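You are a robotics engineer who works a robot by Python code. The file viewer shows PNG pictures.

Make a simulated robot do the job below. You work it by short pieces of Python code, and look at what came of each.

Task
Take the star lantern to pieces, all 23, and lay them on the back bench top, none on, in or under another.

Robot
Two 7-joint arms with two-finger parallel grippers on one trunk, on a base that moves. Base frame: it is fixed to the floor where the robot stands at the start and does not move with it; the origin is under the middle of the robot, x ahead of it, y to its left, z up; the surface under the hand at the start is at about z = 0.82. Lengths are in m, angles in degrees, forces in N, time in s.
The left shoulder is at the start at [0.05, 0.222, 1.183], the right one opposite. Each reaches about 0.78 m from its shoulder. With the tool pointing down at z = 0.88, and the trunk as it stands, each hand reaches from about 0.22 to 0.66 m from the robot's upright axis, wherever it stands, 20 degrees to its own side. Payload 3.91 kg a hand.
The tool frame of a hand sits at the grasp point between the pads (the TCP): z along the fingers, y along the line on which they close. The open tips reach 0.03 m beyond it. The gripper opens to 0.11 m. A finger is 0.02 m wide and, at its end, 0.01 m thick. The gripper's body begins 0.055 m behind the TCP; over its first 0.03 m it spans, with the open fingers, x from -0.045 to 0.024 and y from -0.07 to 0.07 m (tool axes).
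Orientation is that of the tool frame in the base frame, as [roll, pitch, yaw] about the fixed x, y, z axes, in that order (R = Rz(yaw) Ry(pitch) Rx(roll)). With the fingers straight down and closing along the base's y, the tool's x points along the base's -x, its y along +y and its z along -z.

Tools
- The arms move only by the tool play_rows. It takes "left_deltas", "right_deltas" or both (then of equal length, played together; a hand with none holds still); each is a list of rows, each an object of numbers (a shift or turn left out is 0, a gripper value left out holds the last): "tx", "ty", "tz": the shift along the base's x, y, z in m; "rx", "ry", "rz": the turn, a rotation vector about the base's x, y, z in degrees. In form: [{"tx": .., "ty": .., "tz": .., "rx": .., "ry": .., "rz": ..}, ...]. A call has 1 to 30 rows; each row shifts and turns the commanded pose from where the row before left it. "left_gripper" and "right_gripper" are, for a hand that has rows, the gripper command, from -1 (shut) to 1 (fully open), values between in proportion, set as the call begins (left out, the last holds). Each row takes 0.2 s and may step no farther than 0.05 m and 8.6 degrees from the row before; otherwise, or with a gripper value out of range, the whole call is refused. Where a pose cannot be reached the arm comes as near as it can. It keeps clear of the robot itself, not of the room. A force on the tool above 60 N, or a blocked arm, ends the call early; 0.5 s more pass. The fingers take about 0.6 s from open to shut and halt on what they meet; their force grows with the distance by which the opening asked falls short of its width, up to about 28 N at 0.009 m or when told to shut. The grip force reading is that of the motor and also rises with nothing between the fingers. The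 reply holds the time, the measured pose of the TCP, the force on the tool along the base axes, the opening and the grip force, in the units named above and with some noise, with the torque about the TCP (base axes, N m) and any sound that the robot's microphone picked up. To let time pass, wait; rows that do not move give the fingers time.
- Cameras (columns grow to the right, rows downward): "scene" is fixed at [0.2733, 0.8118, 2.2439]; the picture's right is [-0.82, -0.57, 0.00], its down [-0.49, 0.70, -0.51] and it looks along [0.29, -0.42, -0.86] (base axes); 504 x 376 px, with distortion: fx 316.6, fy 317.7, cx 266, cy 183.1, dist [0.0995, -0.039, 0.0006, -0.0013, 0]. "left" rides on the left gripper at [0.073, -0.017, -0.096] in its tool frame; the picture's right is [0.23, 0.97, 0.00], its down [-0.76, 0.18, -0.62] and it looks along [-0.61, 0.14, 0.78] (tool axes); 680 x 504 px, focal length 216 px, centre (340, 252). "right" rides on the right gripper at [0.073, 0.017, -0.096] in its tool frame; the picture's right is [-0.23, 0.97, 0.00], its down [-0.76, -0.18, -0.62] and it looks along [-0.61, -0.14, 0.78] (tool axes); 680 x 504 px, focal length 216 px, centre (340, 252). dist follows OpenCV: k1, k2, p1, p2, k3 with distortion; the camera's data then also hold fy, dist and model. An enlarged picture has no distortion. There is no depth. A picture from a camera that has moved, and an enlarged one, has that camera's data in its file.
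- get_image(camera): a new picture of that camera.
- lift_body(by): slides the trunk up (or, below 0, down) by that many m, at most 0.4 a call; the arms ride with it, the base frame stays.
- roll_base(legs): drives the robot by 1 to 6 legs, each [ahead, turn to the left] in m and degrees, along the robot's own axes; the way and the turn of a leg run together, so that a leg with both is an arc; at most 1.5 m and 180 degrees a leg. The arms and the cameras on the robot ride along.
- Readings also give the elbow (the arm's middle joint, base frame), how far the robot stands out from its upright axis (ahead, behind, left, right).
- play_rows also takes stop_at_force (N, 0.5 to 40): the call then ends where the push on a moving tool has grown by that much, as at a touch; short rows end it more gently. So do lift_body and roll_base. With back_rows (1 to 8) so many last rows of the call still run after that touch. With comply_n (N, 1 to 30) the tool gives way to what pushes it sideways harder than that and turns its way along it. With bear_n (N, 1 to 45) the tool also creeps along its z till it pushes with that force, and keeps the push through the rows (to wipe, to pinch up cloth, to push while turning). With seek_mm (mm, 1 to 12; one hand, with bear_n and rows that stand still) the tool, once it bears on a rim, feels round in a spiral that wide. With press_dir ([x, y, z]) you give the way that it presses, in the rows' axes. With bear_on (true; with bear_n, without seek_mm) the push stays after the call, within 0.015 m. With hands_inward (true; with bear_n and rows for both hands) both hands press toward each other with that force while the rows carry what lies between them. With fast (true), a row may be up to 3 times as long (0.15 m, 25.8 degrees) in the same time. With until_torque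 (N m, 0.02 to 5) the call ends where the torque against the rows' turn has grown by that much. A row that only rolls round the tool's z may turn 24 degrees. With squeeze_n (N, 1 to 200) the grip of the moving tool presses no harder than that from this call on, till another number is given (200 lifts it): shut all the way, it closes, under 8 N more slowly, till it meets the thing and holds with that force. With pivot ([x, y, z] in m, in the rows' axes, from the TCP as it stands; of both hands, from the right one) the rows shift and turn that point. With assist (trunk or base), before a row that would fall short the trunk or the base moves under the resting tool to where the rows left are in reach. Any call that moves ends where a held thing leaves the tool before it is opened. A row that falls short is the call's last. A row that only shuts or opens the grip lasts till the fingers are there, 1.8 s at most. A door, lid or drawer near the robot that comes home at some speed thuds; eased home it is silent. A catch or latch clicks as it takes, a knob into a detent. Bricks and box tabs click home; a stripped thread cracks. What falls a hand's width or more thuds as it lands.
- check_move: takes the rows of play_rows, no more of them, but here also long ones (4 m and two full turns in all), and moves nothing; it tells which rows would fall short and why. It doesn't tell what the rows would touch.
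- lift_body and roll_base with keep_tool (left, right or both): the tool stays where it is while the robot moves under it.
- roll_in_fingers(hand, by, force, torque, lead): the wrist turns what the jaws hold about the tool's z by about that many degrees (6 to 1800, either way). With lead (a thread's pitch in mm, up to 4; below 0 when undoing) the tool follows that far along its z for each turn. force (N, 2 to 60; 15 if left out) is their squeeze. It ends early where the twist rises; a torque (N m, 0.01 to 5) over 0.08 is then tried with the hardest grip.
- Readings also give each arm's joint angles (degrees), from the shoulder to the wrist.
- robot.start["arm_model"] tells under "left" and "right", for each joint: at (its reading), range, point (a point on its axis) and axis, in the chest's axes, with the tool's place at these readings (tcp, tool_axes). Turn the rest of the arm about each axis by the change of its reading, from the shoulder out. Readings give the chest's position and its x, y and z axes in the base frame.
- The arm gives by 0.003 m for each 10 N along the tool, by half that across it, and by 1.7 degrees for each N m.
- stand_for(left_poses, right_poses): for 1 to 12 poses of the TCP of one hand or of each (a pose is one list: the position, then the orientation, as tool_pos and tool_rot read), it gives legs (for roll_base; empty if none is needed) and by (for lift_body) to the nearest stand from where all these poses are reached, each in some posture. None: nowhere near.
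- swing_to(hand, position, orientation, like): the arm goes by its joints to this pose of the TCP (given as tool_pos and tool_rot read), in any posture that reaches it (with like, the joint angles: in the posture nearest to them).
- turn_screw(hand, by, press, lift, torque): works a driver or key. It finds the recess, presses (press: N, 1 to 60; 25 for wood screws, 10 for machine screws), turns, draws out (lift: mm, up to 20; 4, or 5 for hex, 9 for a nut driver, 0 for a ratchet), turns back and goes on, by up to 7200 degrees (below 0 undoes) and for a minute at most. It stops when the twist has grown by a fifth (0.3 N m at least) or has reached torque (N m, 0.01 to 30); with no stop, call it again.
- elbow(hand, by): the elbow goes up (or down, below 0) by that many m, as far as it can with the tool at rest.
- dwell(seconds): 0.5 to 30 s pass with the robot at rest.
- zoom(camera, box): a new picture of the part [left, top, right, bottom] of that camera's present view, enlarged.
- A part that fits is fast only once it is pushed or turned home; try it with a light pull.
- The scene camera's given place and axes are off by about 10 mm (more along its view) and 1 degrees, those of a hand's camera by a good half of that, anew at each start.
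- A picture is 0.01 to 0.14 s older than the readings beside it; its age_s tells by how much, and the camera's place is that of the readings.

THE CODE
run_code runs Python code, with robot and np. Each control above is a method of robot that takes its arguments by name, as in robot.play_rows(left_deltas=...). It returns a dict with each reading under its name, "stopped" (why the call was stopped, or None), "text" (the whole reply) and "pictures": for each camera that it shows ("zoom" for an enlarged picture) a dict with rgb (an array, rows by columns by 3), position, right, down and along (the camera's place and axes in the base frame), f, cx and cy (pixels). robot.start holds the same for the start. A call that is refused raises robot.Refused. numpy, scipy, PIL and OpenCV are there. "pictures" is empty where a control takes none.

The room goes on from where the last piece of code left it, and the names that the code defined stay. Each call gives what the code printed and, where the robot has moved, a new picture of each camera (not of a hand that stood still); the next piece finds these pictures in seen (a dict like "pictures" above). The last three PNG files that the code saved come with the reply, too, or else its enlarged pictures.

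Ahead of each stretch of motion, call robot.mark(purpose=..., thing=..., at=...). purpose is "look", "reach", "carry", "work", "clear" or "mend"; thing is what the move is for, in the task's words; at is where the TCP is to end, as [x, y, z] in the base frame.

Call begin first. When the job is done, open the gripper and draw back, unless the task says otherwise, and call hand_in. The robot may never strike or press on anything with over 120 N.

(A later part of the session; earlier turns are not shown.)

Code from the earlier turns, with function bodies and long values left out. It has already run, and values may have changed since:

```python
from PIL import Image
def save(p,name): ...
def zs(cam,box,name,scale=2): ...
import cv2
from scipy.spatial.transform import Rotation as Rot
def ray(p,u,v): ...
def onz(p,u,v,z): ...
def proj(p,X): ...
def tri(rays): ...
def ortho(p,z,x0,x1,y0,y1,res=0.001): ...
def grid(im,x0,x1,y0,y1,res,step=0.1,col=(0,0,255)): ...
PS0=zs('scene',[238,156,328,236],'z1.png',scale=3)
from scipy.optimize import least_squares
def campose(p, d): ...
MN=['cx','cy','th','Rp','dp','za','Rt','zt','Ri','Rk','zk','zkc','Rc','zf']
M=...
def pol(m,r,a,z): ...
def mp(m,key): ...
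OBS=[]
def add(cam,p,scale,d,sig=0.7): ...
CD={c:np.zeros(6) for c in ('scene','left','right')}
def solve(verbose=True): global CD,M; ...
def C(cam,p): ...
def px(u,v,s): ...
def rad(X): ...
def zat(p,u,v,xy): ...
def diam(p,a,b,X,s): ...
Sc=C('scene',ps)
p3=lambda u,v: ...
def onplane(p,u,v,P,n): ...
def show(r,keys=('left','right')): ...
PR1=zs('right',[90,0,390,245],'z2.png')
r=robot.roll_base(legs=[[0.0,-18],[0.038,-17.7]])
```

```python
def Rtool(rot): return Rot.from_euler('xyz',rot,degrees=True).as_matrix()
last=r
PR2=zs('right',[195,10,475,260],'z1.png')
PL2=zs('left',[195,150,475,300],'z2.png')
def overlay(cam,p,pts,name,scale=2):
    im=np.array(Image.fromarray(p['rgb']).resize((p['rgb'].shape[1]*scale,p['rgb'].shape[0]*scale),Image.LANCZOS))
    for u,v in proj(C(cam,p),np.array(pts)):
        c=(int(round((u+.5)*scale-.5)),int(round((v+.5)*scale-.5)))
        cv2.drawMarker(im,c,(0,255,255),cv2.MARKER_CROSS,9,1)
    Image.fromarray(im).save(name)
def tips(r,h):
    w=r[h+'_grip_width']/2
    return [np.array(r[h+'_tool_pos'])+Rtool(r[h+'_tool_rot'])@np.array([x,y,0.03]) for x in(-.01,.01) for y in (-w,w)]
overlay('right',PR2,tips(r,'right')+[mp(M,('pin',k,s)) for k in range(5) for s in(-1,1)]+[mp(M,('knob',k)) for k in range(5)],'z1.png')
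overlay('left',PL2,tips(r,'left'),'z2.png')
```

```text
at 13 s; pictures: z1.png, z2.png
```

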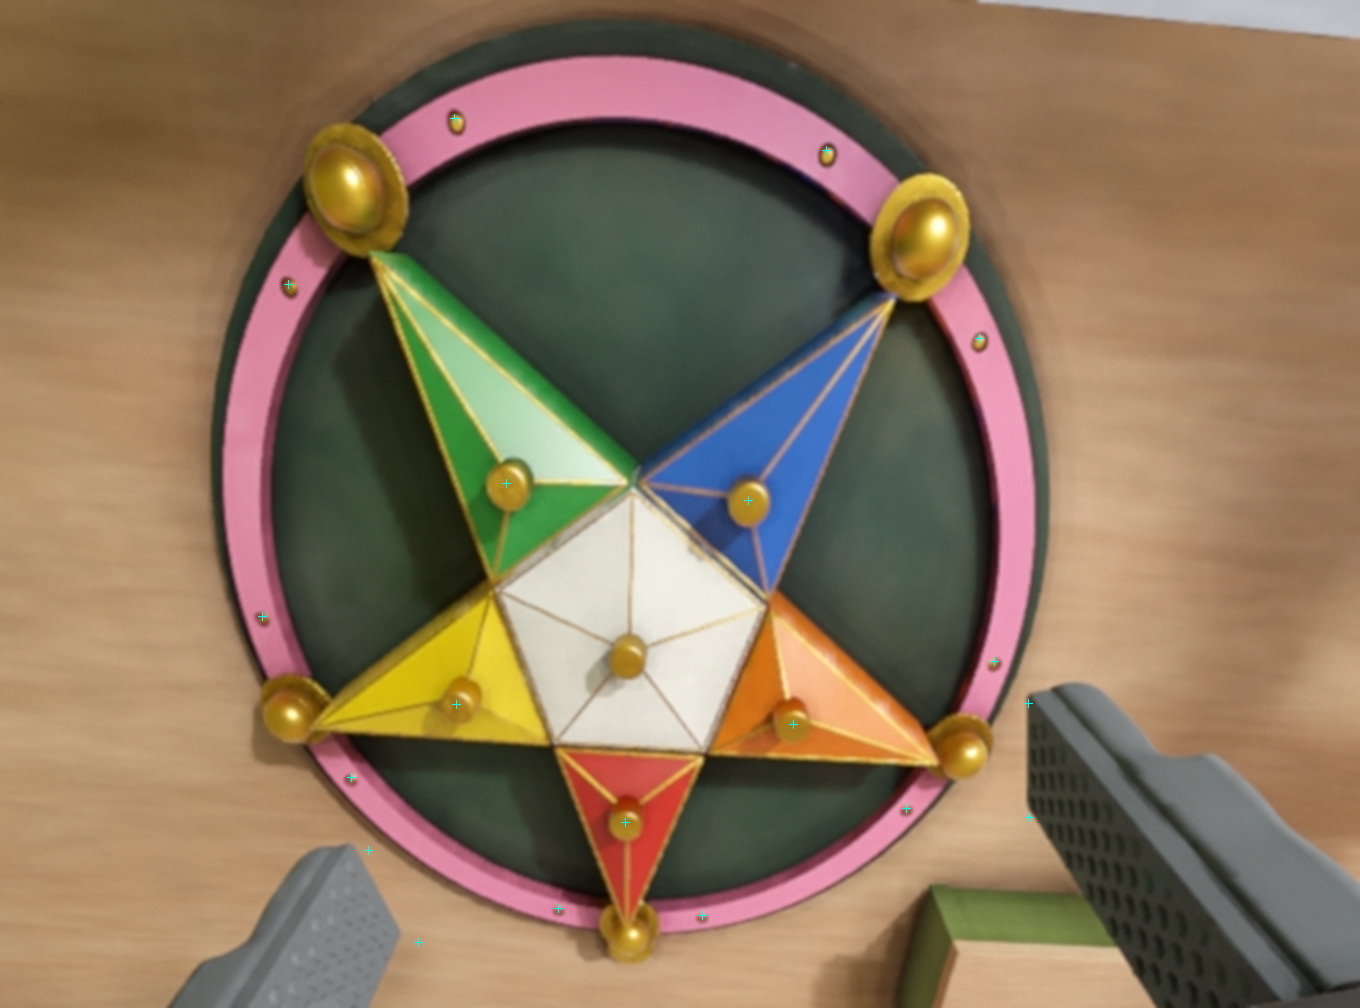

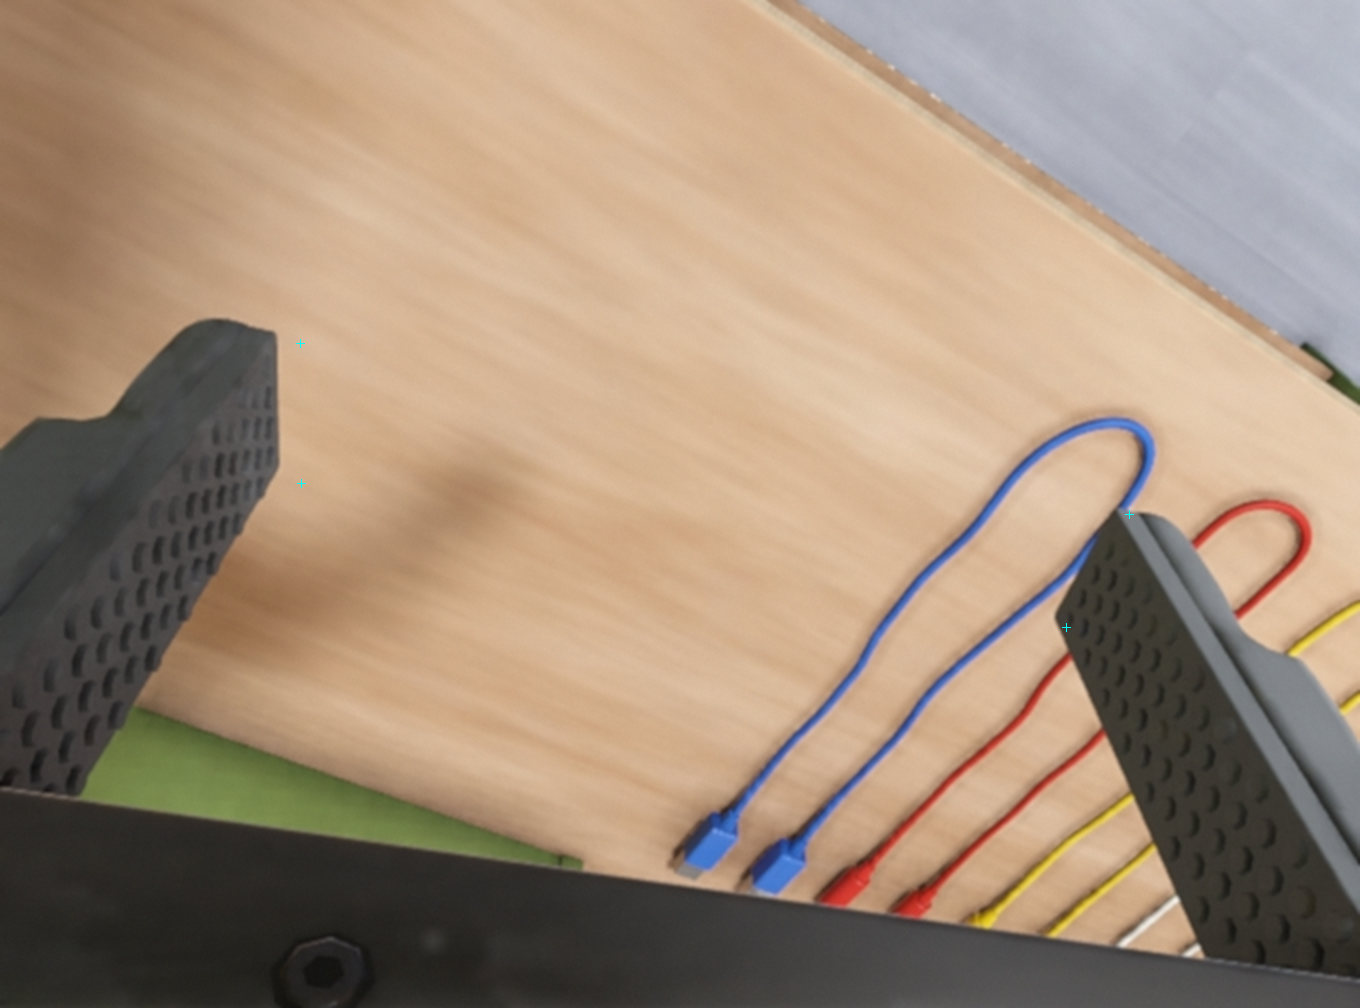

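```python
def mount(r,h):
    p=r['pictures'][h];R=Rtool(r[h+'_tool_rot'])
    return R.T@(p['position']-np.array(r[h+'_tool_pos'])),R.T@np.stack([p['right'],p['down'],p['along']],1)
for h in ('left','right'):
    for rr in (robot.start,r): 
        a,b=mount(rr,h);print(h,a,b.T.ravel())
def toolpic(h,p):
    s=1 if h=='right' else -1
    ms=[mount(rr,hh) for rr in (robot.start,last) for hh in ('left','right')]
    pos=np.mean([m[0]*np.array([1,1 if hh==h else -1,1]) for m,hh in zip(ms,['left','right']*2)],0)
    Rs=[m[1] if hh==h else np.diag([1,-1,1])@m[1]@np.diag([-1,1,1]) for m,hh in zip(ms,['left','right']*2)]
    R=Rot.from_matrix(np.array(Rs)).mean().as_matrix()
    q=dict(p);q['position']=pos;q['right'],q['down'],q['along']=R.T;return q
TR=toolpic('right',PR2);TL=toolpic('left',PL2)
_mp=mp
def mp(m,key):
    if key[0]=='fin': return np.array([key[1]*m['fw'],key[2]*m['fg'],m['fz']])
    return _mp(m,key)
M.update(fw=.01,fg=.055,fz=.03); MN=list(M)
PRI={'fw':(.01,.001),'fg':(.055,.0007),'fz':(.03,.0007)}
add('right',TR,2,{('fin',1,1):(1029,695),('fin',-1,1):(1029,808),('fin',1,-1):(351,845),('fin',-1,-1):(400,934)},0.5)
add('left',TL,2,{('fin',1,-1):(276,334),('fin',-1,-1):(279,468),('fin',1,1):(1119,508),('fin',-1,1):(1055,617)},0.5)
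add('right',PR2,2,{('pin',3,-1):(456,122),('pin',3,1):(289,287),('pin',2,1):(827,154),('pin',2,-1):(980,341),('pin',1,1):(995,663),('pin',1,-1):(906,810),('pin',4,-1):(263,618),('pin',4,1):(351,779),('pin',0,-1):(558,910),('pin',0,1):(702,917),
 ('knob',3):(506,486),('knob',2):(748,504),('knob',1):(793,725),('knob',0):(625,824),('knob',4):(457,706),('kc',):(627,661),('fl',2):(920,237),('fl',3):(357,190)})
def solve(verbose=True):
    global M,CD
    cams=list(CD); pics=list({id(o[1]):o[1] for o in OBS if o[0]!='scene' and o[2][0]!='fin'})
    def unpack(x):
        n=len(MN)
        m=dict(zip(MN,x[:n])); cd={c:x[n+6*i:n+6*i+6] for i,c in enumerate(cams)}
        n+=6*len(cams); pd={k:x[n+6*i:n+6*i+6] for i,k in enumerate(pics)}
        return m,cd,pd
    def res(x):
        m,cd,pd=unpack(x);r=[];cache={}
        for cam,p,k,uv,s in OBS:
            if id(p) not in cache: cache[id(p)]=campose(p,cd[cam]+pd.get(id(p),0))
            r+=list((proj(cache[id(p)],mp(m,k))[0]-uv)/s)
        for c in cams:
            s=1 if c=='scene' else .55
            r+=list(cd[c][:3]/(np.array([.007,.007,.012])*s))+list(cd[c][3:]/(np.radians(.7)*s))
        for k in pics: r+=list(pd[k][:3]/.0004)+list(pd[k][3:]/np.radians(.08))
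        for k,(a,s) in PRI.items(): r.append((m[k]-a)/s)
        return np.array(r)
    x0=np.concatenate([[M[n] for n in MN]]+[CD[c] for c in cams]+[np.zeros(6) for k in pics])
    s=least_squares(res,x0,x_scale=1e-3,loss='soft_l1',f_scale=2)
    M,CD,pd=unpack(s.x); cov=np.linalg.inv(s.jac.T@s.jac); sd=np.sqrt(np.diag(cov))
    if verbose:
        for i,n in enumerate(MN): print(n,'%.4f+-%.4f'%(M[n],sd[i]),end='; ')
        print()
        for c in cams: print(c,CD[c][:3]*1000,np.degrees(CD[c][3:]))
        r=res(s.x)[:2*len(OBS)].reshape(-1,2); print('rms',np.sqrt((r**2).mean()))
        for o,e in zip(OBS,r):
            if np.abs(e).max()>2.5: print(o[0],o[2],e)
solve()
print(robot.check_move(right_deltas=[dict(tx=0.787-0.5697,ty=0.145-0.1897,tz=0.872-1.1567)]))
```

```text
left [ 0.0743 -0.017  -0.0952] [ 0.2252  0.9743 -0.0048 -0.7607  0.1727 -0.6256 -0.6088  0.1446  0.7801]
Traceback (most recent call last):
  File "code15", line 7, in <module>
    a,b=mount(rr,h);print(h,a,b.T.ravel())
        ~~~~~^^^^^^
  File "code15", line 3, in mount
    p=r['pictures'][h];R=Rtool(r[h+'_tool_rot'])
      ~~~~~~~~~~~~~^^^
KeyError: 'left'
at 13 s; pictures: none, as the robot has not moved
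```

```python
last['pictures']={'left':PL2,'right':PR2}
for h in ('left','right'):
    for rr in (robot.start,last): 
        a,b=mount(rr,h);print(h,a,b.T.ravel())
def toolpic(h,p):
    s=1 if h=='right' else -1
    ms=[mount(rr,hh) for rr in (robot.start,last) for hh in ('left','right')]
    pos=np.array([0.073,0.017*s,-0.096])
    Rs=[m[1] if hh==h else np.diag([1,-1,1])@m[1]@np.diag([-1,1,1]) for m,hh in zip(ms,['left','right']*2)]
    R=Rot.from_matrix(np.array(Rs)).mean().as_matrix()
    q=dict(p);q['position']=pos;q['right'],q['down'],q['along']=R.T;return q
TR=toolpic('right',PR2);TL=toolpic('left',PL2)
_mp=mp
def mp(m,key):
    if key[0]=='fin': return np.array([key[1]*m['fw'],key[2]*m['fg'],m['fz']])
    return _mp(m,key)
M.update(fw=.01,fg=.055,fz=.03); MN=list(M)
PRI={'fw':(.01,.001),'fg':(.055,.0007),'fz':(.03,.0007)}
add('right',TR,2,{('fin',1,1):(1029,695),('fin',-1,1):(1029,808),('fin',1,-1):(351,845),('fin',-1,-1):(400,934)},0.5)
add('left',TL,2,{('fin',1,-1):(276,334),('fin',-1,-1):(279,468),('fin',1,1):(1119,508),('fin',-1,1):(1055,617)},0.5)
add('right',PR2,2,{('pin',3,-1):(456,122),('pin',3,1):(289,287),('pin',2,1):(827,154),('pin',2,-1):(980,341),('pin',1,1):(995,663),('pin',1,-1):(906,810),('pin',4,-1):(263,618),('pin',4,1):(351,779),('pin',0,-1):(558,910),('pin',0,1):(702,917),
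 ('knob',3):(506,486),('knob',2):(748,504),('knob',1):(793,725),('knob',0):(625,824),('knob',4):(457,706),('kc',):(627,661),('fl',2):(920,237),('fl',3):(357,190)})
def solve(verbose=True):
    global M,CD
    cams=list(CD); pics=list({id(o[1]):o[1] for o in OBS if o[0]!='scene' and o[2][0]!='fin'})
    def unpack(x):
        n=len(MN)
        m=dict(zip(MN,x[:n])); cd={c:x[n+6*i:n+6*i+6] for i,c in enumerate(cams)}
        n+=6*len(cams); pd={k:x[n+6*i:n+6*i+6] for i,k in enumerate(pics)}
        return m,cd,pd
    def res(x):
        m,cd,pd=unpack(x);r=[];cache={}
        for cam,p,k,uv,s in OBS:
            if id(p) not in cache: cache[id(p)]=campose(p,cd[cam]+pd.get(id(p),0))
            r+=list((proj(cache[id(p)],mp(m,k))[0]-uv)/s)
        for c in cams:
            s=1 if c=='scene' else .55
            r+=list(cd[c][:3]/(np.array([.007,.007,.012])*s))+list(cd[c][3:]/(np.radians(.7)*s))
        for k in pics: r+=list(pd[k][:3]/.0006)+list(pd[k][3:]/np.radians(.1))
        for k,(a,s) in PRI.items(): r.append((m[k]-a)/s)
        return np.array(r)
    x0=np.concatenate([[M[n] for n in MN]]+[CD[c] for c in cams]+[np.zeros(6) for k in pics])
    s=least_squares(res,x0,x_scale=1e-3,loss='soft_l1',f_scale=2)
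    M,CD,pd=unpack(s.x); cov=np.linalg.inv(s.jac.T@s.jac); sd=np.sqrt(np.diag(cov))
    if verbose:
        for i,n in enumerate(MN): print(n,'%.4f+-%.4f'%(M[n],sd[i]),end='; ')
        print()
        for c in cams: print(c,CD[c][:3]*1000,np.degrees(CD[c][3:]))
        r=res(s.x)[:2*len(OBS)].reshape(-1,2); print('rms',np.sqrt((r**2).mean()))
        for o,e in zip(OBS,r):
            if np.abs(e).max()>2.5: print(o[0],o[2],e)
solve()
print(robot.check_move(right_deltas=[dict(tx=0.787-0.5697,ty=0.145-0.1897,tz=0.872-1.1567)]))
```

```text
left [ 0.0743 -0.017  -0.0952] [ 0.2252  0.9743 -0.0048 -0.7607  0.1727 -0.6256 -0.6088  0.1446  0.7801]
left [ 0.0726 -0.0174 -0.0961] [ 0.2247  0.9745 -0.0005 -0.7615  0.1753 -0.6239 -0.6079  0.1406  0.7815]
right [ 0.0736  0.0148 -0.0938] [-0.2291  0.9734 -0.0009 -0.7604 -0.1795 -0.6241 -0.6078 -0.1424  0.7813]
right [ 0.0726  0.0165 -0.0957] [-0.229   0.9734  0.0007 -0.7605 -0.1785 -0.6244 -0.6076 -0.1435  0.7811]
cx 0.6189+-0.0013; cy 0.1620+-0.0005; th -0.0886+-0.0018; Rp 0.1726+-0.0004; dp 0.2444+-0.0005; za 0.8350+-0.0022; Rt 0.1509+-0.0005; zt 0.8736+-0.0022; Ri 0.0598+-0.0003; Rk 0.0745+-0.0003; zk 0.8983+-0.0022; zkc 0.8983+-0.0026; Rc 0.1726+-0.0005; zf 0.8378+-0.0023; fw 0.0095+-0.0002; fg 0.0553+-0.0006; fz 0.0300+-0.0007; 
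scene [ 1.8194  6.4145 -2.6764] [-1.1881  0.1095  0.0598]
left [-1.3244 -0.1814  5.2619] [0.168  0.3917 0.1931]
right [2.0013 4.8149 1.2718] [0.0564 0.2366 0.2418]
rms 0.5776883415242932
right ('tip', 4) [-2.7642 -0.6564]
{'stopped': None, 'text': 'every row is in reach', 'every row is in reach': '', 'pictures': {}}
at 13 s; pictures: scene
```

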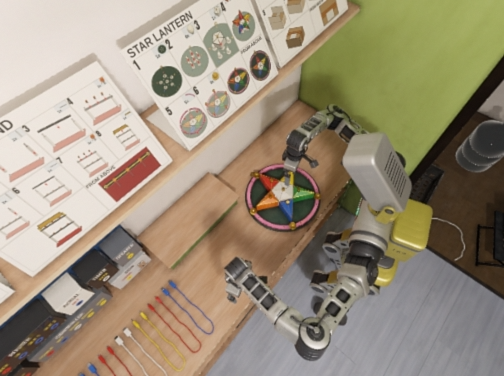

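```python
def RT(psi,tilt=0):
    # psi: heading of the hand; tilt>0: fingers lean ahead (away from the camera side)
    return Rot.from_euler('z',psi,degrees=True)*Rot.from_euler('y',-tilt,degrees=True)*Rot.from_euler('xyz',[180,0,180],degrees=True)
CMD={h:[np.array(last[h+'_tool_pos']),Rot.from_euler('xyz',last[h+'_tool_rot'],degrees=True)] for h in ('left','right')}
def mkrow(p0,R0,p1,R1):
    d=p1-p0; w=(R1*R0.inv()).as_rotvec(degrees=True)
    return dict(tx=float(d[0]),ty=float(d[1]),tz=float(d[2]),rx=float(w[0]),ry=float(w[1]),rz=float(w[2]))
def chk(h,poses):
    p,R=CMD[h];rows=[]
    for p1,R1 in poses:
        p1=np.array(p1,float);rows.append(mkrow(p,R,p1,R1));p,R=p1,R1
    return robot.check_move(**{h+'_deltas':rows})['text']
TH=np.radians(-5.3)
def BW(u,v): return np.array([M['cx']+u*np.cos(TH)-v*np.sin(TH),M['cy']+u*np.sin(TH)+v*np.cos(TH)])
for h,vs in (('right',[-0.25,-0.38,-0.5]),('left',[0.0,0.12,0.25,0.4,0.55])):
    for v in vs:
        lo,hi=-0.17,0.3
        for i in range(6):
            m=(lo+hi)/2
            t=chk(h,[([*BW(m,v),0.86],RT(0))])
            if t.startswith('every'): lo=m
            else: hi=m;bad=t
        print(h,v,round(lo,3),BW(lo,v),chk(h,[([*BW(-0.16,v),0.86],RT(0))])[:60])
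print(bad)
PS2=robot.zoom(camera='scene',box=[120,160,260,280])['pictures']['zoom']
print(tri([ray(C('scene',PS2),*px(808,232,2)),ray(C('right',PR2),*px(957,940,2))]))
print(tri([ray(C('scene',PS2),*px(794,279,2)),ray(C('right',PR2),*px(933,886,2))]))
```

```text
right -0.25 0.219 [ 0.8141 -0.1072] right hand would fall short: row 1 (row 1: joint 4 at its en
right -0.38 0.153 [ 0.7362 -0.2305] every row is in reach
right -0.5 -0.17 [ 0.4034 -0.3202] right hand would fall short: row 1 (row 1: joint 7 at its en
left 0.0 -0.17 [0.4496 0.1777] left hand would fall short: row 1 (row 1: joint 1, 2 at its 
left 0.12 -0.17 [0.4607 0.2972] left hand would fall short: row 1 (row 1: joint 1, 2 at its 
left 0.25 -0.17 [0.4727 0.4266] left hand would fall short: row 1 (row 1: joint 1, 2 at its 
left 0.4 -0.104 [0.5523 0.5699] every row is in reach
left 0.55 -0.141 [0.5296 0.7226] every row is in reach
left hand would fall short: row 1 (row 1: joint 1 at its end (1 is at the shoulder); short by 0.007 m and 0.0 degrees; another posture of the arm reaches the last pose; with assist the robot looks for a place from which the rows are in reach)
(array([0.7665, 0.3188, 0.8956]), [0.00021921284278018777, 0.00021921284278033338])
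(array([0.7829, 0.3272, 0.815 ]), [0.0024647370041176635, 0.002464737004117659])
at 13 s; pictures: scene, 093_zoom.png
```

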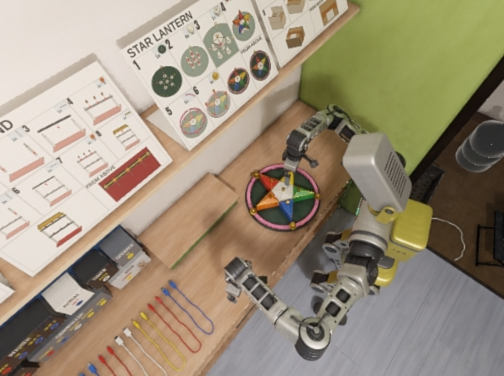

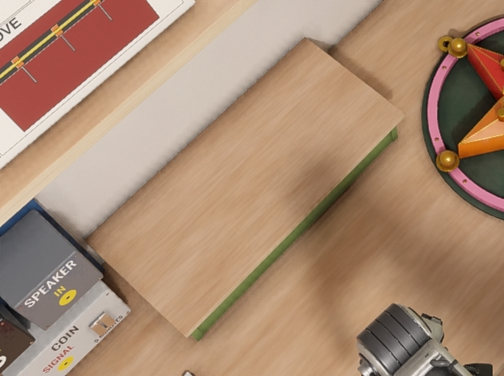

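```python
AM=robot.start['arm_model']
CH=[np.array(last['chest position']),np.array(last['chest axes']).T]
def fk(h,q):
    a=AM[h];R=np.eye(3);t=np.zeros(3);pts=[];axs=[]
    for i in range(7):
        ax=np.array(a['axis'][i]);ax=ax/np.linalg.norm(ax);p=np.array(a['point'][i])
        pts.append(R@p+t);axs.append(R@ax)
        Ri=Rot.from_rotvec(ax*np.radians(q[i]-a['at'][i])).as_matrix()
        t=t+R@(p-Ri@p);R=R@Ri
    P=R@np.array(a['tcp'])+t;Rt=R@np.array(a['tool_axes']).T
    W=lambda x:CH[0]+CH[1]@x
    return W(P),CH[1]@Rt,np.array([W(p) for p in pts]),np.array([CH[1]@x for x in axs])
def ik(h,P,R,q0,it=60,qref=None,wref=0.0):
    q=np.array(q0,float);rng=np.array(AM[h]['range'])
    for _ in range(it):
        p,Rm,pts,axs=fk(h,q)
        e=np.concatenate([P-p,0.2*(R*Rot.from_matrix(Rm).inv()).as_rotvec()])
        if np.linalg.norm(e)<1e-5: break
        J=np.concatenate([np.cross(axs,p-pts).T,0.2*axs.T])
        free=np.ones(7,bool)
        for k in range(3):
            Jf=J*free;dq=Jf.T@np.linalg.solve(Jf@Jf.T+1e-5*np.eye(6),e)
            qn=q+np.degrees(dq);bad=((qn<rng[:,0])&(q<=rng[:,0]+1e-6))|((qn>rng[:,1])&(q>=rng[:,1]-1e-6))
            if not bad.any():break
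            free&=~bad
        s=min(1,0.3/max(1e-9,np.abs(dq).max()))
        q=np.clip(q+np.degrees(dq)*s,rng[:,0],rng[:,1])
    return q,np.linalg.norm(e),pts[3]
for h in ('left','right'): print(fk(h,last[h+'_joint angles'])[0],last[h+'_tool_pos'])
rs=np.random.RandomState(0)
def sols(h,P,R,n=40):
    rng=np.array(AM[h]['range']);out=[]
    for i in range(n):
        q,e,el=ik(h,np.array(P,float),R,rs.uniform(rng[:,0],rng[:,1]))
        if e<1e-3: out.append((q,el))
    return sorted(out,key=lambda s:s[1][2])
for P in ([0.492,0.279,0.87],[0.687,0.32,0.87]):
    print(P)
    for q,el in sols('left',P,RT(0)): print(np.round(q),el)
```

```text
[0.4906 0.6532 1.0607] [0.4897, 0.6534, 1.0613]
[0.5693 0.1892 1.1564] [0.5697, 0.1897, 1.1567]
[0.492, 0.279, 0.87]
[  36.   14.  -57.  110.   41. -115.   57.] [0.3359 0.4965 0.9519]
[  36.   14.  -57.  110. -139.  115. -123.] [0.3366 0.4976 0.9528]
[  39.   15.  -60.  110. -136.  113. -120.] [0.3435 0.5064 0.9617]
[  40.   16.  -61.  110. -135.  112. -120.] [0.3455 0.5089 0.9645]
[  44.   18.  -66.  110.   50. -108.   64.] [0.357  0.5217 0.9811]
[  47.   19.  -68.  110.   52. -106.   66.] [0.363  0.5277 0.9904]
[  53.   21.  -75.  110. -123.  101. -110.] [0.3773 0.5403 1.0152]
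[ 63.  22. -85. 110.  64. -93.  74.] [0.3969 0.5516 1.0549]
[  79.   21. -102.  110. -106.   78. -100.] [0.4231 0.5523 1.1231]
[  90.   18. -115.  110.  -99.   67.  -98.] [0.4375 0.5379 1.1759]
[ 102.   11. -128.  110.   90.  -53.   84.] [0.4466 0.5055 1.2333]
[ 117.   -5. -144.  110.  -71.   31. -102.] [0.4421 0.4276 1.3026]
[0.687, 0.32, 0.87]
[  49.  -12.  -22.   55.   10. -104.   14.] [0.4108 0.3864 1.0084]
[  47.  -23.   -2.   55.  -14. -104.    3.] [0.4032 0.3382 1.0103]
[  47.  -23.   -1.   55.  -14. -104.    3.] [0.4032 0.3381 1.0103]
[  47.  -23.   -1.   55.  -15. -104.    3.] [0.4032 0.338  1.0103]
[  47.  -23.   -1.   55.  -15. -104.    2.] [0.4031 0.3371 1.0106]
[  57.   -1.  -49.   55. -141.   98. -153.] [0.4256 0.4397 1.033 ]
[ 60.   1. -56.  55.  47. -96.  30.] [0.4303 0.4512 1.0447]
[ 64.   3. -64.  55.  55. -93.  33.] [0.4353 0.4613 1.0584]
[ 72.   6. -82.  55.  72. -85.  37.] [0.4458 0.4752 1.0932]
[ 72.   6. -83.  55.  73. -84.  37.] [0.4465 0.4757 1.0955]
[  92.    1. -124.   55.  -67.   64. -144.] [0.4636 0.4579 1.1802]
[  93.    0. -127.   55.  116.  -63.   35.] [0.4642 0.4542 1.1852]
[  93.    0. -128.   55.  117.  -62.   35.] [0.4644 0.4527 1.1872]
[  95.   -1. -131.   55.  -59.   60. -146.] [0.465  0.4479 1.1932]
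[  95.   -2. -134.   55.  -56.   59. -147.] [0.4653 0.4441 1.1972]
[ 100.   -7. -147.   55.  -40.   54. -153.] [0.4658 0.4202 1.2163]
at 13 s; pictures: none, as the robot has not moved
```

```python
def dense(pts,rad=0.04):
    pts=[np.array(p,float) for p in pts];out=[pts[0]];marks=[0]
    def line(a,b):
        n=max(1,int(np.linalg.norm(b-a)/0.001))
        for t in np.linspace(0,1,n+1)[1:]: out.append(a+(b-a)*t)
    cur=pts[0]
    for i in range(1,len(pts)-1):
        a,b,c=pts[i-1],pts[i],pts[i+1];la,lc=np.linalg.norm(b-a),np.linalg.norm(c-b)
        rr=rad[i-1] if hasattr(rad,'__len__') else rad
        ra=min(rr,la*(0.95 if i==1 else 0.5));rc=min(rr*1.6,lc*(0.95 if i==len(pts)-2 else .5))
        if i==len(pts)-2 and i>1: ra,rc=min(rr*1.6,la*.5),min(rr,lc*.95)
        if i==1 and len(pts)==3: ra,rc=min(rr*1.6,la*.95),min(rr,lc*.95)
        A=b+(a-b)/la*ra;Cc=b+(c-b)/lc*rc
        line(cur,A);marks.append(len(out)-1)
        for t in np.linspace(0,1,max(3,int((ra+rc)/0.001)))[1:]: out.append((1-t)**2*A+2*t*(1-t)*b+t*t*Cc)
        marks.append(len(out)-1);cur=Cc
    line(cur,pts[-1]);marks.append(len(out)-1)
    return np.array(out),marks
ANG={'left':np.array([11.9,0.]),'right':np.array([11.9,0.])}
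def plan(h,wps,ang=None,rad=0.035,v0=0.02,v1=0.012,vmax=0.045,acc=0.014,turn=(1,-2),p0=None,a0=None,slow0=0.015,slow1=0.015):
    p0=CMD[h][0] if p0 is None else np.array(p0,float); a0=ANG[h] if a0 is None else np.array(a0,float)
    a1=a0 if ang is None else np.array(ang,float)
    P,mk=dense([p0]+list(wps),rad)
    s=np.concatenate([[0],np.cumsum(np.linalg.norm(np.diff(P,axis=0),axis=1))])
    keep=np.concatenate([[True],np.diff(s)>1e-7])
    sa,sb=(s[mk[turn[0]]],s[mk[turn[1]]]) if len(mk)>2 else (0,s[-1])
    P=P[keep];s=s[keep]
    t=np.clip((s-sa)/max(sb-sa,1e-6),0,1);f=0.5*t+0.5*t*t*(3-2*t)
    A=a0+f[:,None]*(a1-a0)
    ds=np.diff(s);da=np.linalg.norm(np.diff(A,axis=0),axis=1)
    v=np.minimum(vmax,7.8*ds/np.maximum(da,1e-9));sm=s[:-1]+ds/2
    v[sm<slow0]=np.minimum(v[sm<slow0],v0);v[sm>s[-1]-slow1]=np.minimum(v[sm>s[-1]-slow1],v1)
    v[0]=min(v[0],.006);v[-1]=min(v[-1],.004)
    for i in range(1,len(v)): v[i]=min(v[i],np.sqrt(v[i-1]**2+2*acc*ds[i]))
    for i in range(len(v)-2,-1,-1): v[i]=min(v[i],np.sqrt(v[i+1]**2+2*acc*ds[i]))
    T=np.concatenate([[0],np.cumsum(ds/v)]);N=max(1,int(np.ceil(T[-1])))
    ts=np.linspace(0,T[-1],N+1)[1:]
    return [(np.array([np.interp(x,T,P[:,j]) for j in range(3)]),np.array([np.interp(x,T,A[:,j]) for j in range(2)])) for x in ts]
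def torows(h,poses):
    p,R=CMD[h];rows=[]
    for p1,a in poses:
        R1=RT(*a);rows.append(mkrow(p,R,p1,R1));p,R=p1,R1
    return rows
def sync(h,r):
    CMD[h]=[np.array(r[h+'_tool_pos']),Rot.from_euler('xyz',r[h+'_tool_rot'],degrees=True)]
def brief(h,r,tag=''):
    print(tag,'t%.1f'%r['clock'],'pos',np.array(r[h+'_tool_pos']),'err',np.round((np.array(r[h+'_tool_pos'])-CMD[h][0])*1000,1),'F',r[h+'_force'],'M',r[h+'_moment'],'w',r[h+'_grip_width'],'gf',r[h+'_gripper_force'],'q',np.round(r[h+'_joint angles']).astype(int),'el',np.round(r[h+'_elbow'],2))
    ex=[l for l in r['text'].split('\n') if not l.startswith(('clock','left_','right_','trunk travel','robot x','stands out','chest','stops so far'))]
    if ex: print('    !!',ex)
def run(h,poses,grip=None,tag='',**kw):
    global last
    for i in range(0,len(poses),30):
        part=poses[i:i+30];rows=torows(h,part)
        if grip is not None: kw[h+'_gripper']=grip
        r=robot.play_rows(**{h+'_deltas':rows},**kw);last=r
        CMD[h]=[part[-1][0].copy(),RT(*part[-1][1])];ANG[h]=part[-1][1].copy()
        brief(h,r,tag)
        if r['stopped']: sync(h,r);break
    return r
def hold(h,n=1): return [(CMD[h][0].copy(),ANG[h].copy())]*n
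def gw(w): return float(np.clip(w/0.11*2-1,-1,1))
def capxy(k): return mp(M,('fl',k))[:2]
def angk(k): return np.degrees(M['th'])+72*k
def chkseq(h,seq):
    return chk(h,[(p,RT(*a)) for p,a in seq])
for k in range(5): print(k,capxy(k),angk(k),mp(M,('knob',k)))
Y=capxy(4);G=capxy(3);Rd=capxy(0)
for psi in (-77,-50): print('Y',psi,chkseq('right',[([*Y,0.93],(psi,0)),([*Y,0.871],(psi,0)),([*Y,0.92],(psi,0)),([*BW(.11,-.47),0.9],(-20,0)),([*BW(.11,-.47),0.853],(-20,0))]))
for psi in (31,10): print('G',psi,chkseq('right',[([*Y,0.93],(-50,0)),([*G,0.93],(psi,0)),([*G,0.871],(psi,0))]))
for t in (0,8): print('R',t,chkseq('right',[([*Y,0.93],(-50,0)),([*Rd,0.93],(5,t)),([*Rd,0.871],(5,t))]))
```

```text
0 [0.7908 0.1467] -5.074349245038974 [0.693  0.1554 0.8983]
1 [0.6865 0.3207] 66.92565075496103 [0.648  0.2305 0.8983]
2 [0.4888 0.2754] 138.92565075496103 [0.5627 0.2109 0.8983]
3 [0.4708 0.0733] 210.92565075496103 [0.555  0.1237 0.8983]
4 [ 0.6575 -0.0062] 282.925650754961 [0.6355 0.0894 0.8983]
Y -77 every row is in reach
Y -50 every row is in reach
G 31 every row is in reach
G 10 every row is in reach
R 0 every row is in reach
R 8 every row is in reach
at 13 s; pictures: scene
```

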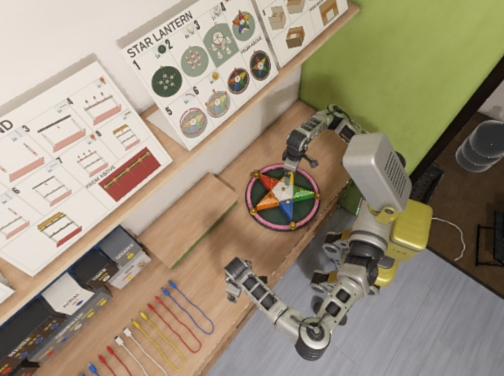

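```python
robot.mark(purpose='reach',thing='gold cap at the yellow point',at=[*Y,0.871])
ps_=plan('right',[[*Y,0.99],[*Y,0.915]],ang=(-55,0),turn=(0,-2),v1=0.02)
print(len(ps_))
r=run('right',ps_,grip=gw(0.042))
print(r['pictures'].keys())
def view(h,pts,name='z1.png',box=None,scale=2):
    box=box or ([230,110,450,275])
    p=robot.zoom(camera=h,box=box)['pictures']['zoom']
    overlay(h,p,pts,name,scale);return p
def ring(c,rad_,z,n=16): return [np.array([c[0]+rad_*np.cos(a),c[1]+rad_*np.sin(a),z]) for a in np.linspace(0,2*np.pi,n,endpoint=False)]
PR3=view('right',ring(Y,0.0175,M['zf'])+tips(r,'right')+[mp(M,('pin',4,s)) for s in(-1,1)]+[mp(M,('tip',4))],box=[180,40,500,280])
```

```text
13
 t15.8 pos [ 0.6565 -0.0066  0.9135] err [-1.  -0.4 -1.5] F [-0.1, 1.1, -0.8] M [-0.04, 0.01, 0.0] w 0.0413 gf 0.0 q [ 82  58 -94 101 -96  80 -70] el [ 0.48 -0.23  1.16]
    !! ["right joints allow a turn about the tool's z of: [240.0, -100.0]"]
dict_keys([])
at 16 s; pictures: scene, right, z1.png
```

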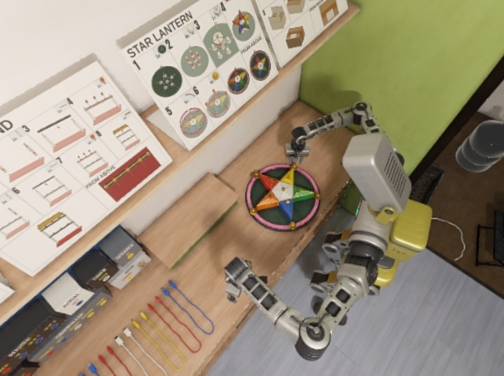

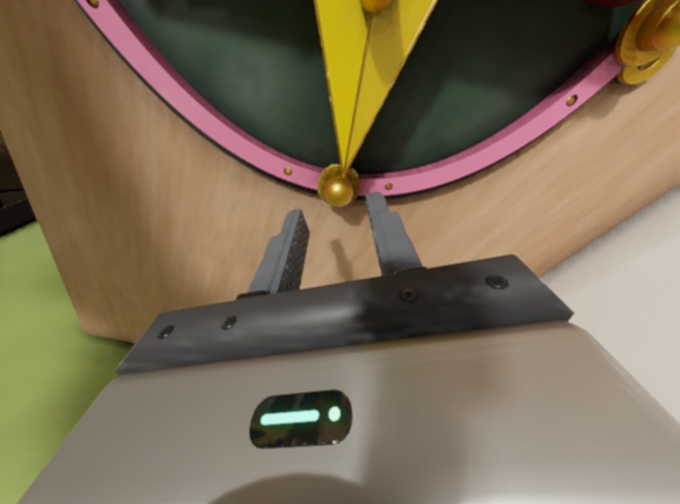

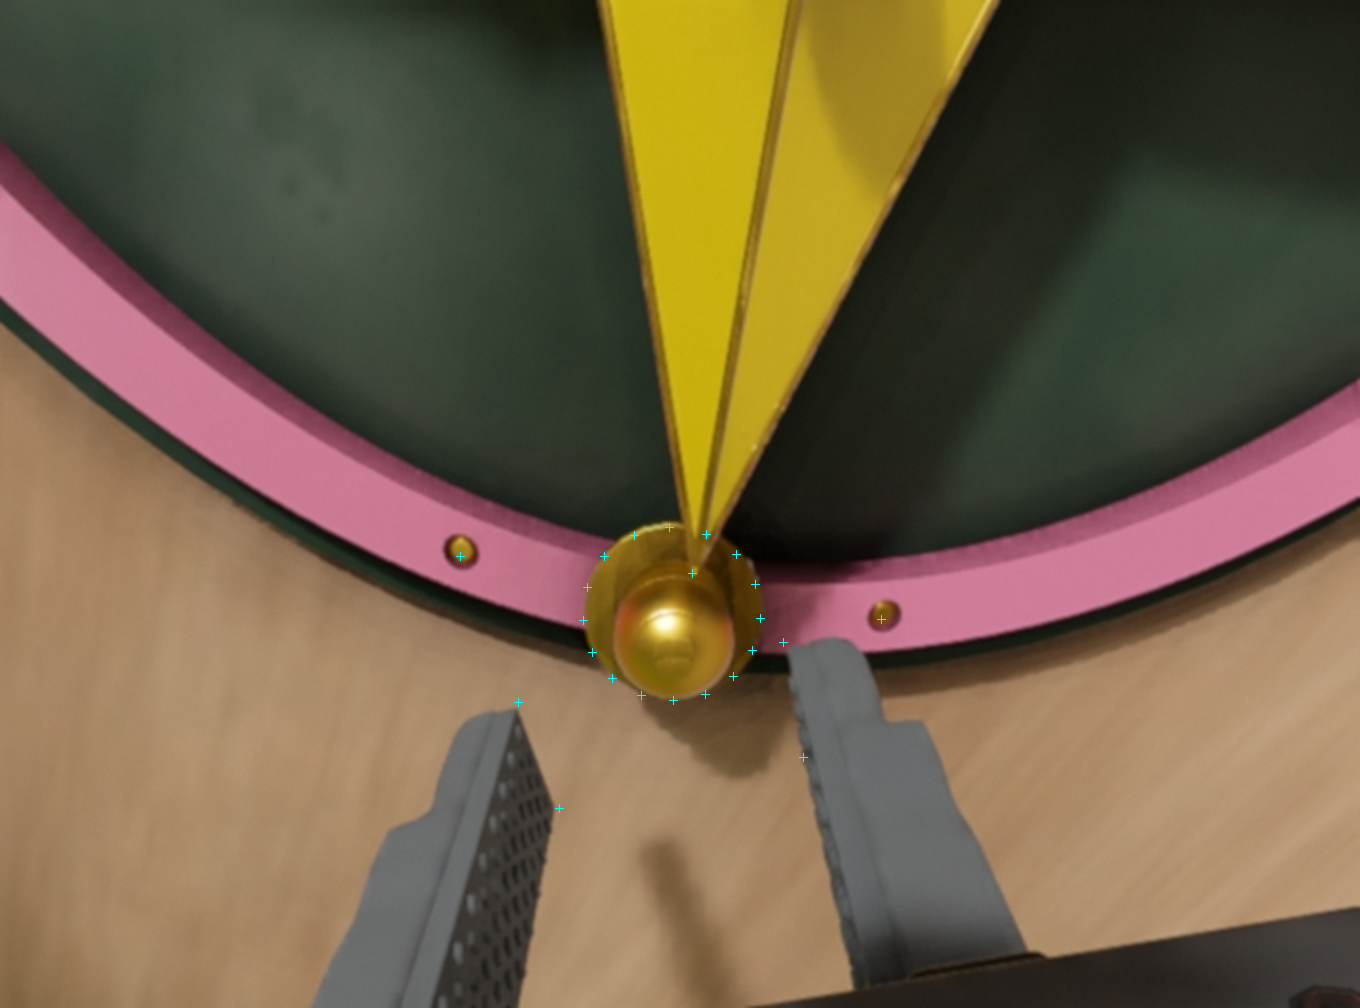

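```python
add('right',PR3,2,{('pin',4,-1):(461,551),('pin',4,1):(884,614),('tip',4):(696,573),('fl',4):(674,610)})
add('right',seen['right'],1,{('pin',0,-1):(571.5,100)})
solve()
Y=capxy(4);zg=M['zf']+0.003+0.03
robot.mark(purpose='reach',thing='gold cap at the yellow point',at=[*Y,zg])
r=run('right',plan('right',[[*Y,zg]]))
r=run('right',hold('right',1),grip=-1,squeeze_n=20)
robot.mark(purpose='work',thing='gold cap at the yellow point',at=[*Y,zg+0.004])
r=run('right',[(CMD['right'][0]+[0,0,dz],ANG['right']) for dz in (0.002,0.004,0.004,0.004)])
PR4=view('right',ring(Y,0.0175,M['zf'])+[mp(M,('pin',4,s)) for s in(-1,1)]+[mp(M,('tip',4))],box=[180,80,500,320])
```

```text
cx 0.6192+-0.0007; cy 0.1624+-0.0004; th -0.0881+-0.0016; Rp 0.1725+-0.0003; dp 0.2444+-0.0005; za 0.8345+-0.0015; Rt 0.1510+-0.0004; zt 0.8732+-0.0015; Ri 0.0598+-0.0003; Rk 0.0744+-0.0003; zk 0.8978+-0.0016; zkc 0.8978+-0.0021; Rc 0.1723+-0.0004; zf 0.8368+-0.0017; fw 0.0095+-0.0001; fg 0.0550+-0.0004; fz 0.0300+-0.0007; 
scene [ 1.8807  6.795  -1.4001] [-1.1903  0.0918  0.0378]
left [-1.3507 -0.2847  6.0088] [0.1653 0.406  0.1825]
right [1.9465 4.6403 2.1044] [0.0348 0.2618 0.2456]
rms 0.5875359269367341
scene ('tip', 4) [ 0.3468 -2.5261]
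right ('tip', 4) [-2.964  -0.6366]
 t17.1 pos [ 0.658  -0.0064  0.8705] err [ 0.2 -0.9  0.7] F [0.8, -0.4, 0.0] M [0.03, -0.04, 0.02] w 0.0413 gf 0.1 q [ 78  56 -96  97 -99  75 -70] el [ 0.48 -0.22  1.14]
    !! ["right joints allow a turn about the tool's z of: [240.0, -100.0]"]
 t17.8 pos [ 0.6581 -0.0066  0.8704] err [ 0.3 -1.1  0.6] F [0.1, 0.4, 0.5] M [-0.05, 0.0, 0.0] w 0.034 gf 16.8 q [ 78  56 -96  97 -99  75 -70] el [ 0.48 -0.22  1.14]
    !! ["right joints allow a turn about the tool's z of: [240.0, -100.0]"]
 t18.7 pos [ 0.6569 -0.0064  0.8728] err [-0.9 -0.9 -1. ] F [0.3, -1.5, -5.3] M [-0.05, -0.05, -0.03] w 0.034 gf 17.2 q [ 78  56 -96  98 -99  75 -70] el [ 0.49 -0.22  1.14]
    !! ["right joints allow a turn about the tool's z of: [240.0, -100.0]"]
at 19 s; pictures: scene, right, z1.png
```

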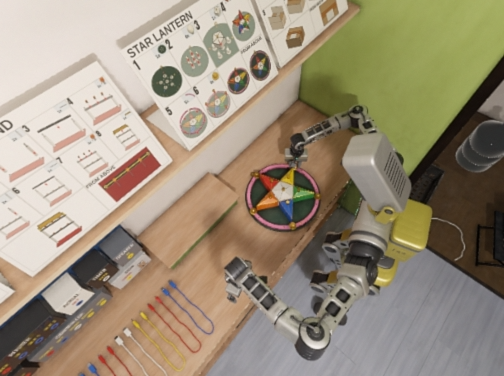

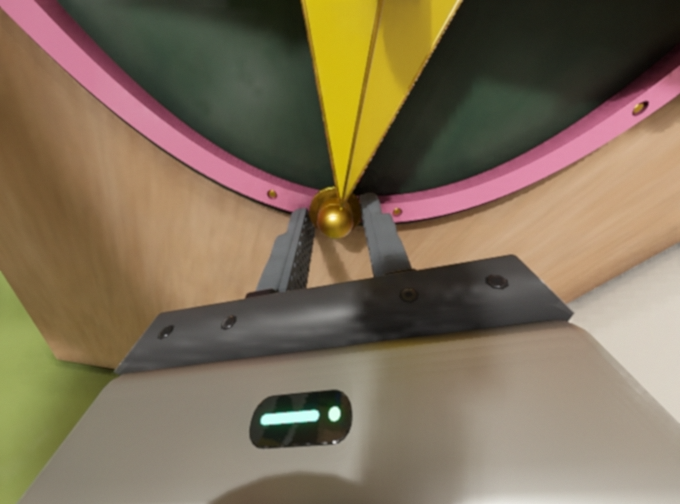

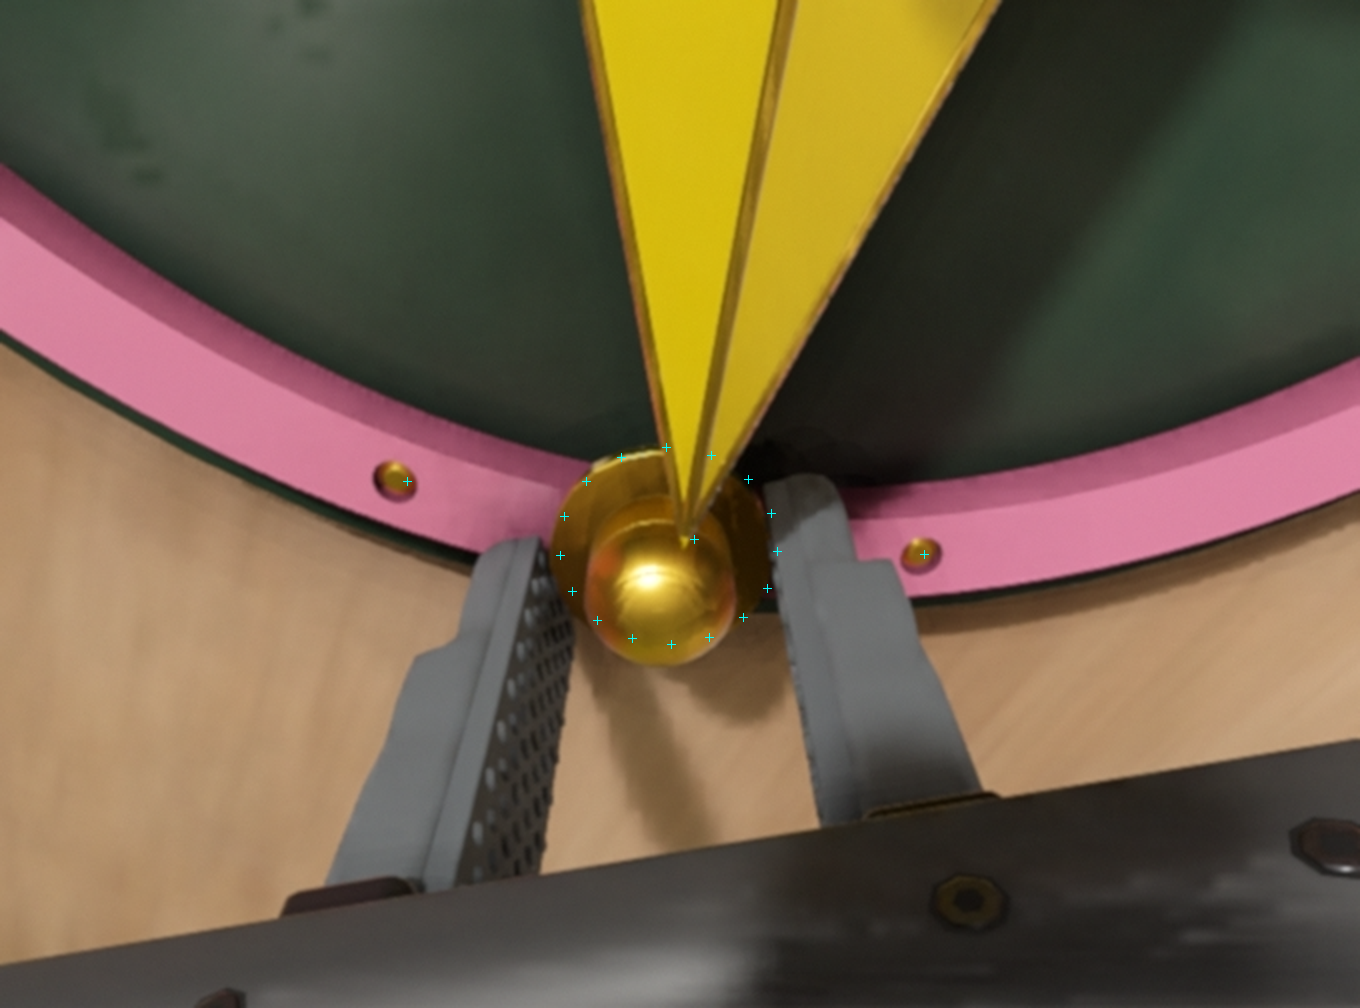

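```python
PS5=zs('scene',[238,156,328,236],'z1.png',scale=2)
def shift(a,b,u,v,n=18):
    A=cv2.cvtColor(a['rgb'],cv2.COLOR_RGB2GRAY).astype(np.float32);B_=cv2.cvtColor(b['rgb'],cv2.COLOR_RGB2GRAY).astype(np.float32)
    t=A[v-n:v+n,u-n:u+n];W=np.array([[1,0,u-n],[0,1,v-n]],np.float32)
    try:
        c,W=cv2.findTransformECC(t,B_,W,cv2.MOTION_TRANSLATION,(3,100,1e-6),None,1)
        return np.round([W[0,2]-(u-n),W[1,2]-(v-n),c],2)
    except Exception as e: return None
for n,(u,v) in dict(greencap=(1244,569),orangecap=(335,779),redcap=(385,270),yknob=(836,290),cknob=(761,466),bknob=(821,656),riser=(100,620),pinR=(468,209),pinG=(1227,469)).items():
    print(n,shift(PS0,PS5,u//3,v//3))
print(robot.get_image(camera='right').keys())
```

```text
greencap [0.34 0.08 0.96]
orangecap [ 0.09 -0.11  0.99]
redcap [ 0.36 -0.59  0.98]
yknob [ 0.51 -0.46  0.95]
cknob [-0.15 -0.74  0.8 ]
bknob [0.3  0.36 0.89]
riser [-0.03 -0.08  1.  ]
pinR [ 0.11 -0.49  0.95]
pinG [ 0.49 -0.13  0.98]
dict_keys(['stopped', 'text', 'taken', 'pictures'])
at 19 s; pictures: z1.png
```

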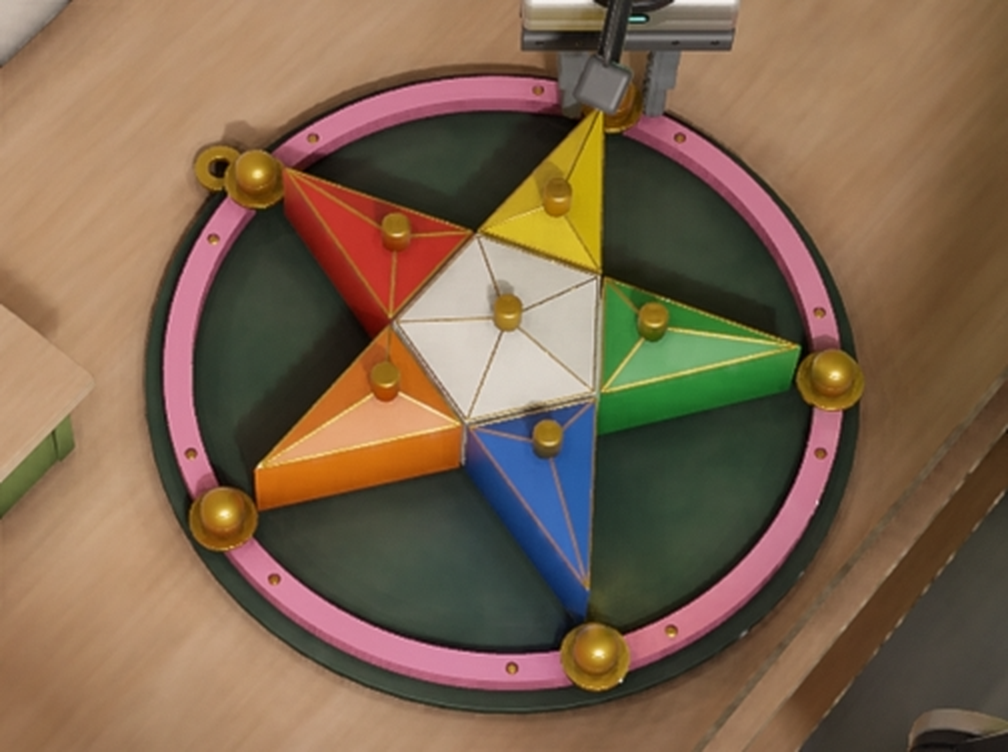

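```python
zs('scene',[0,55,130,185],'z1.png')
zs('scene',[0,150,175,280],'z2.png')
zs('scene',[205,0,365,70],'z3.png')
```

```text
at 19 s; pictures: z1.png, z2.png, z3.png
```

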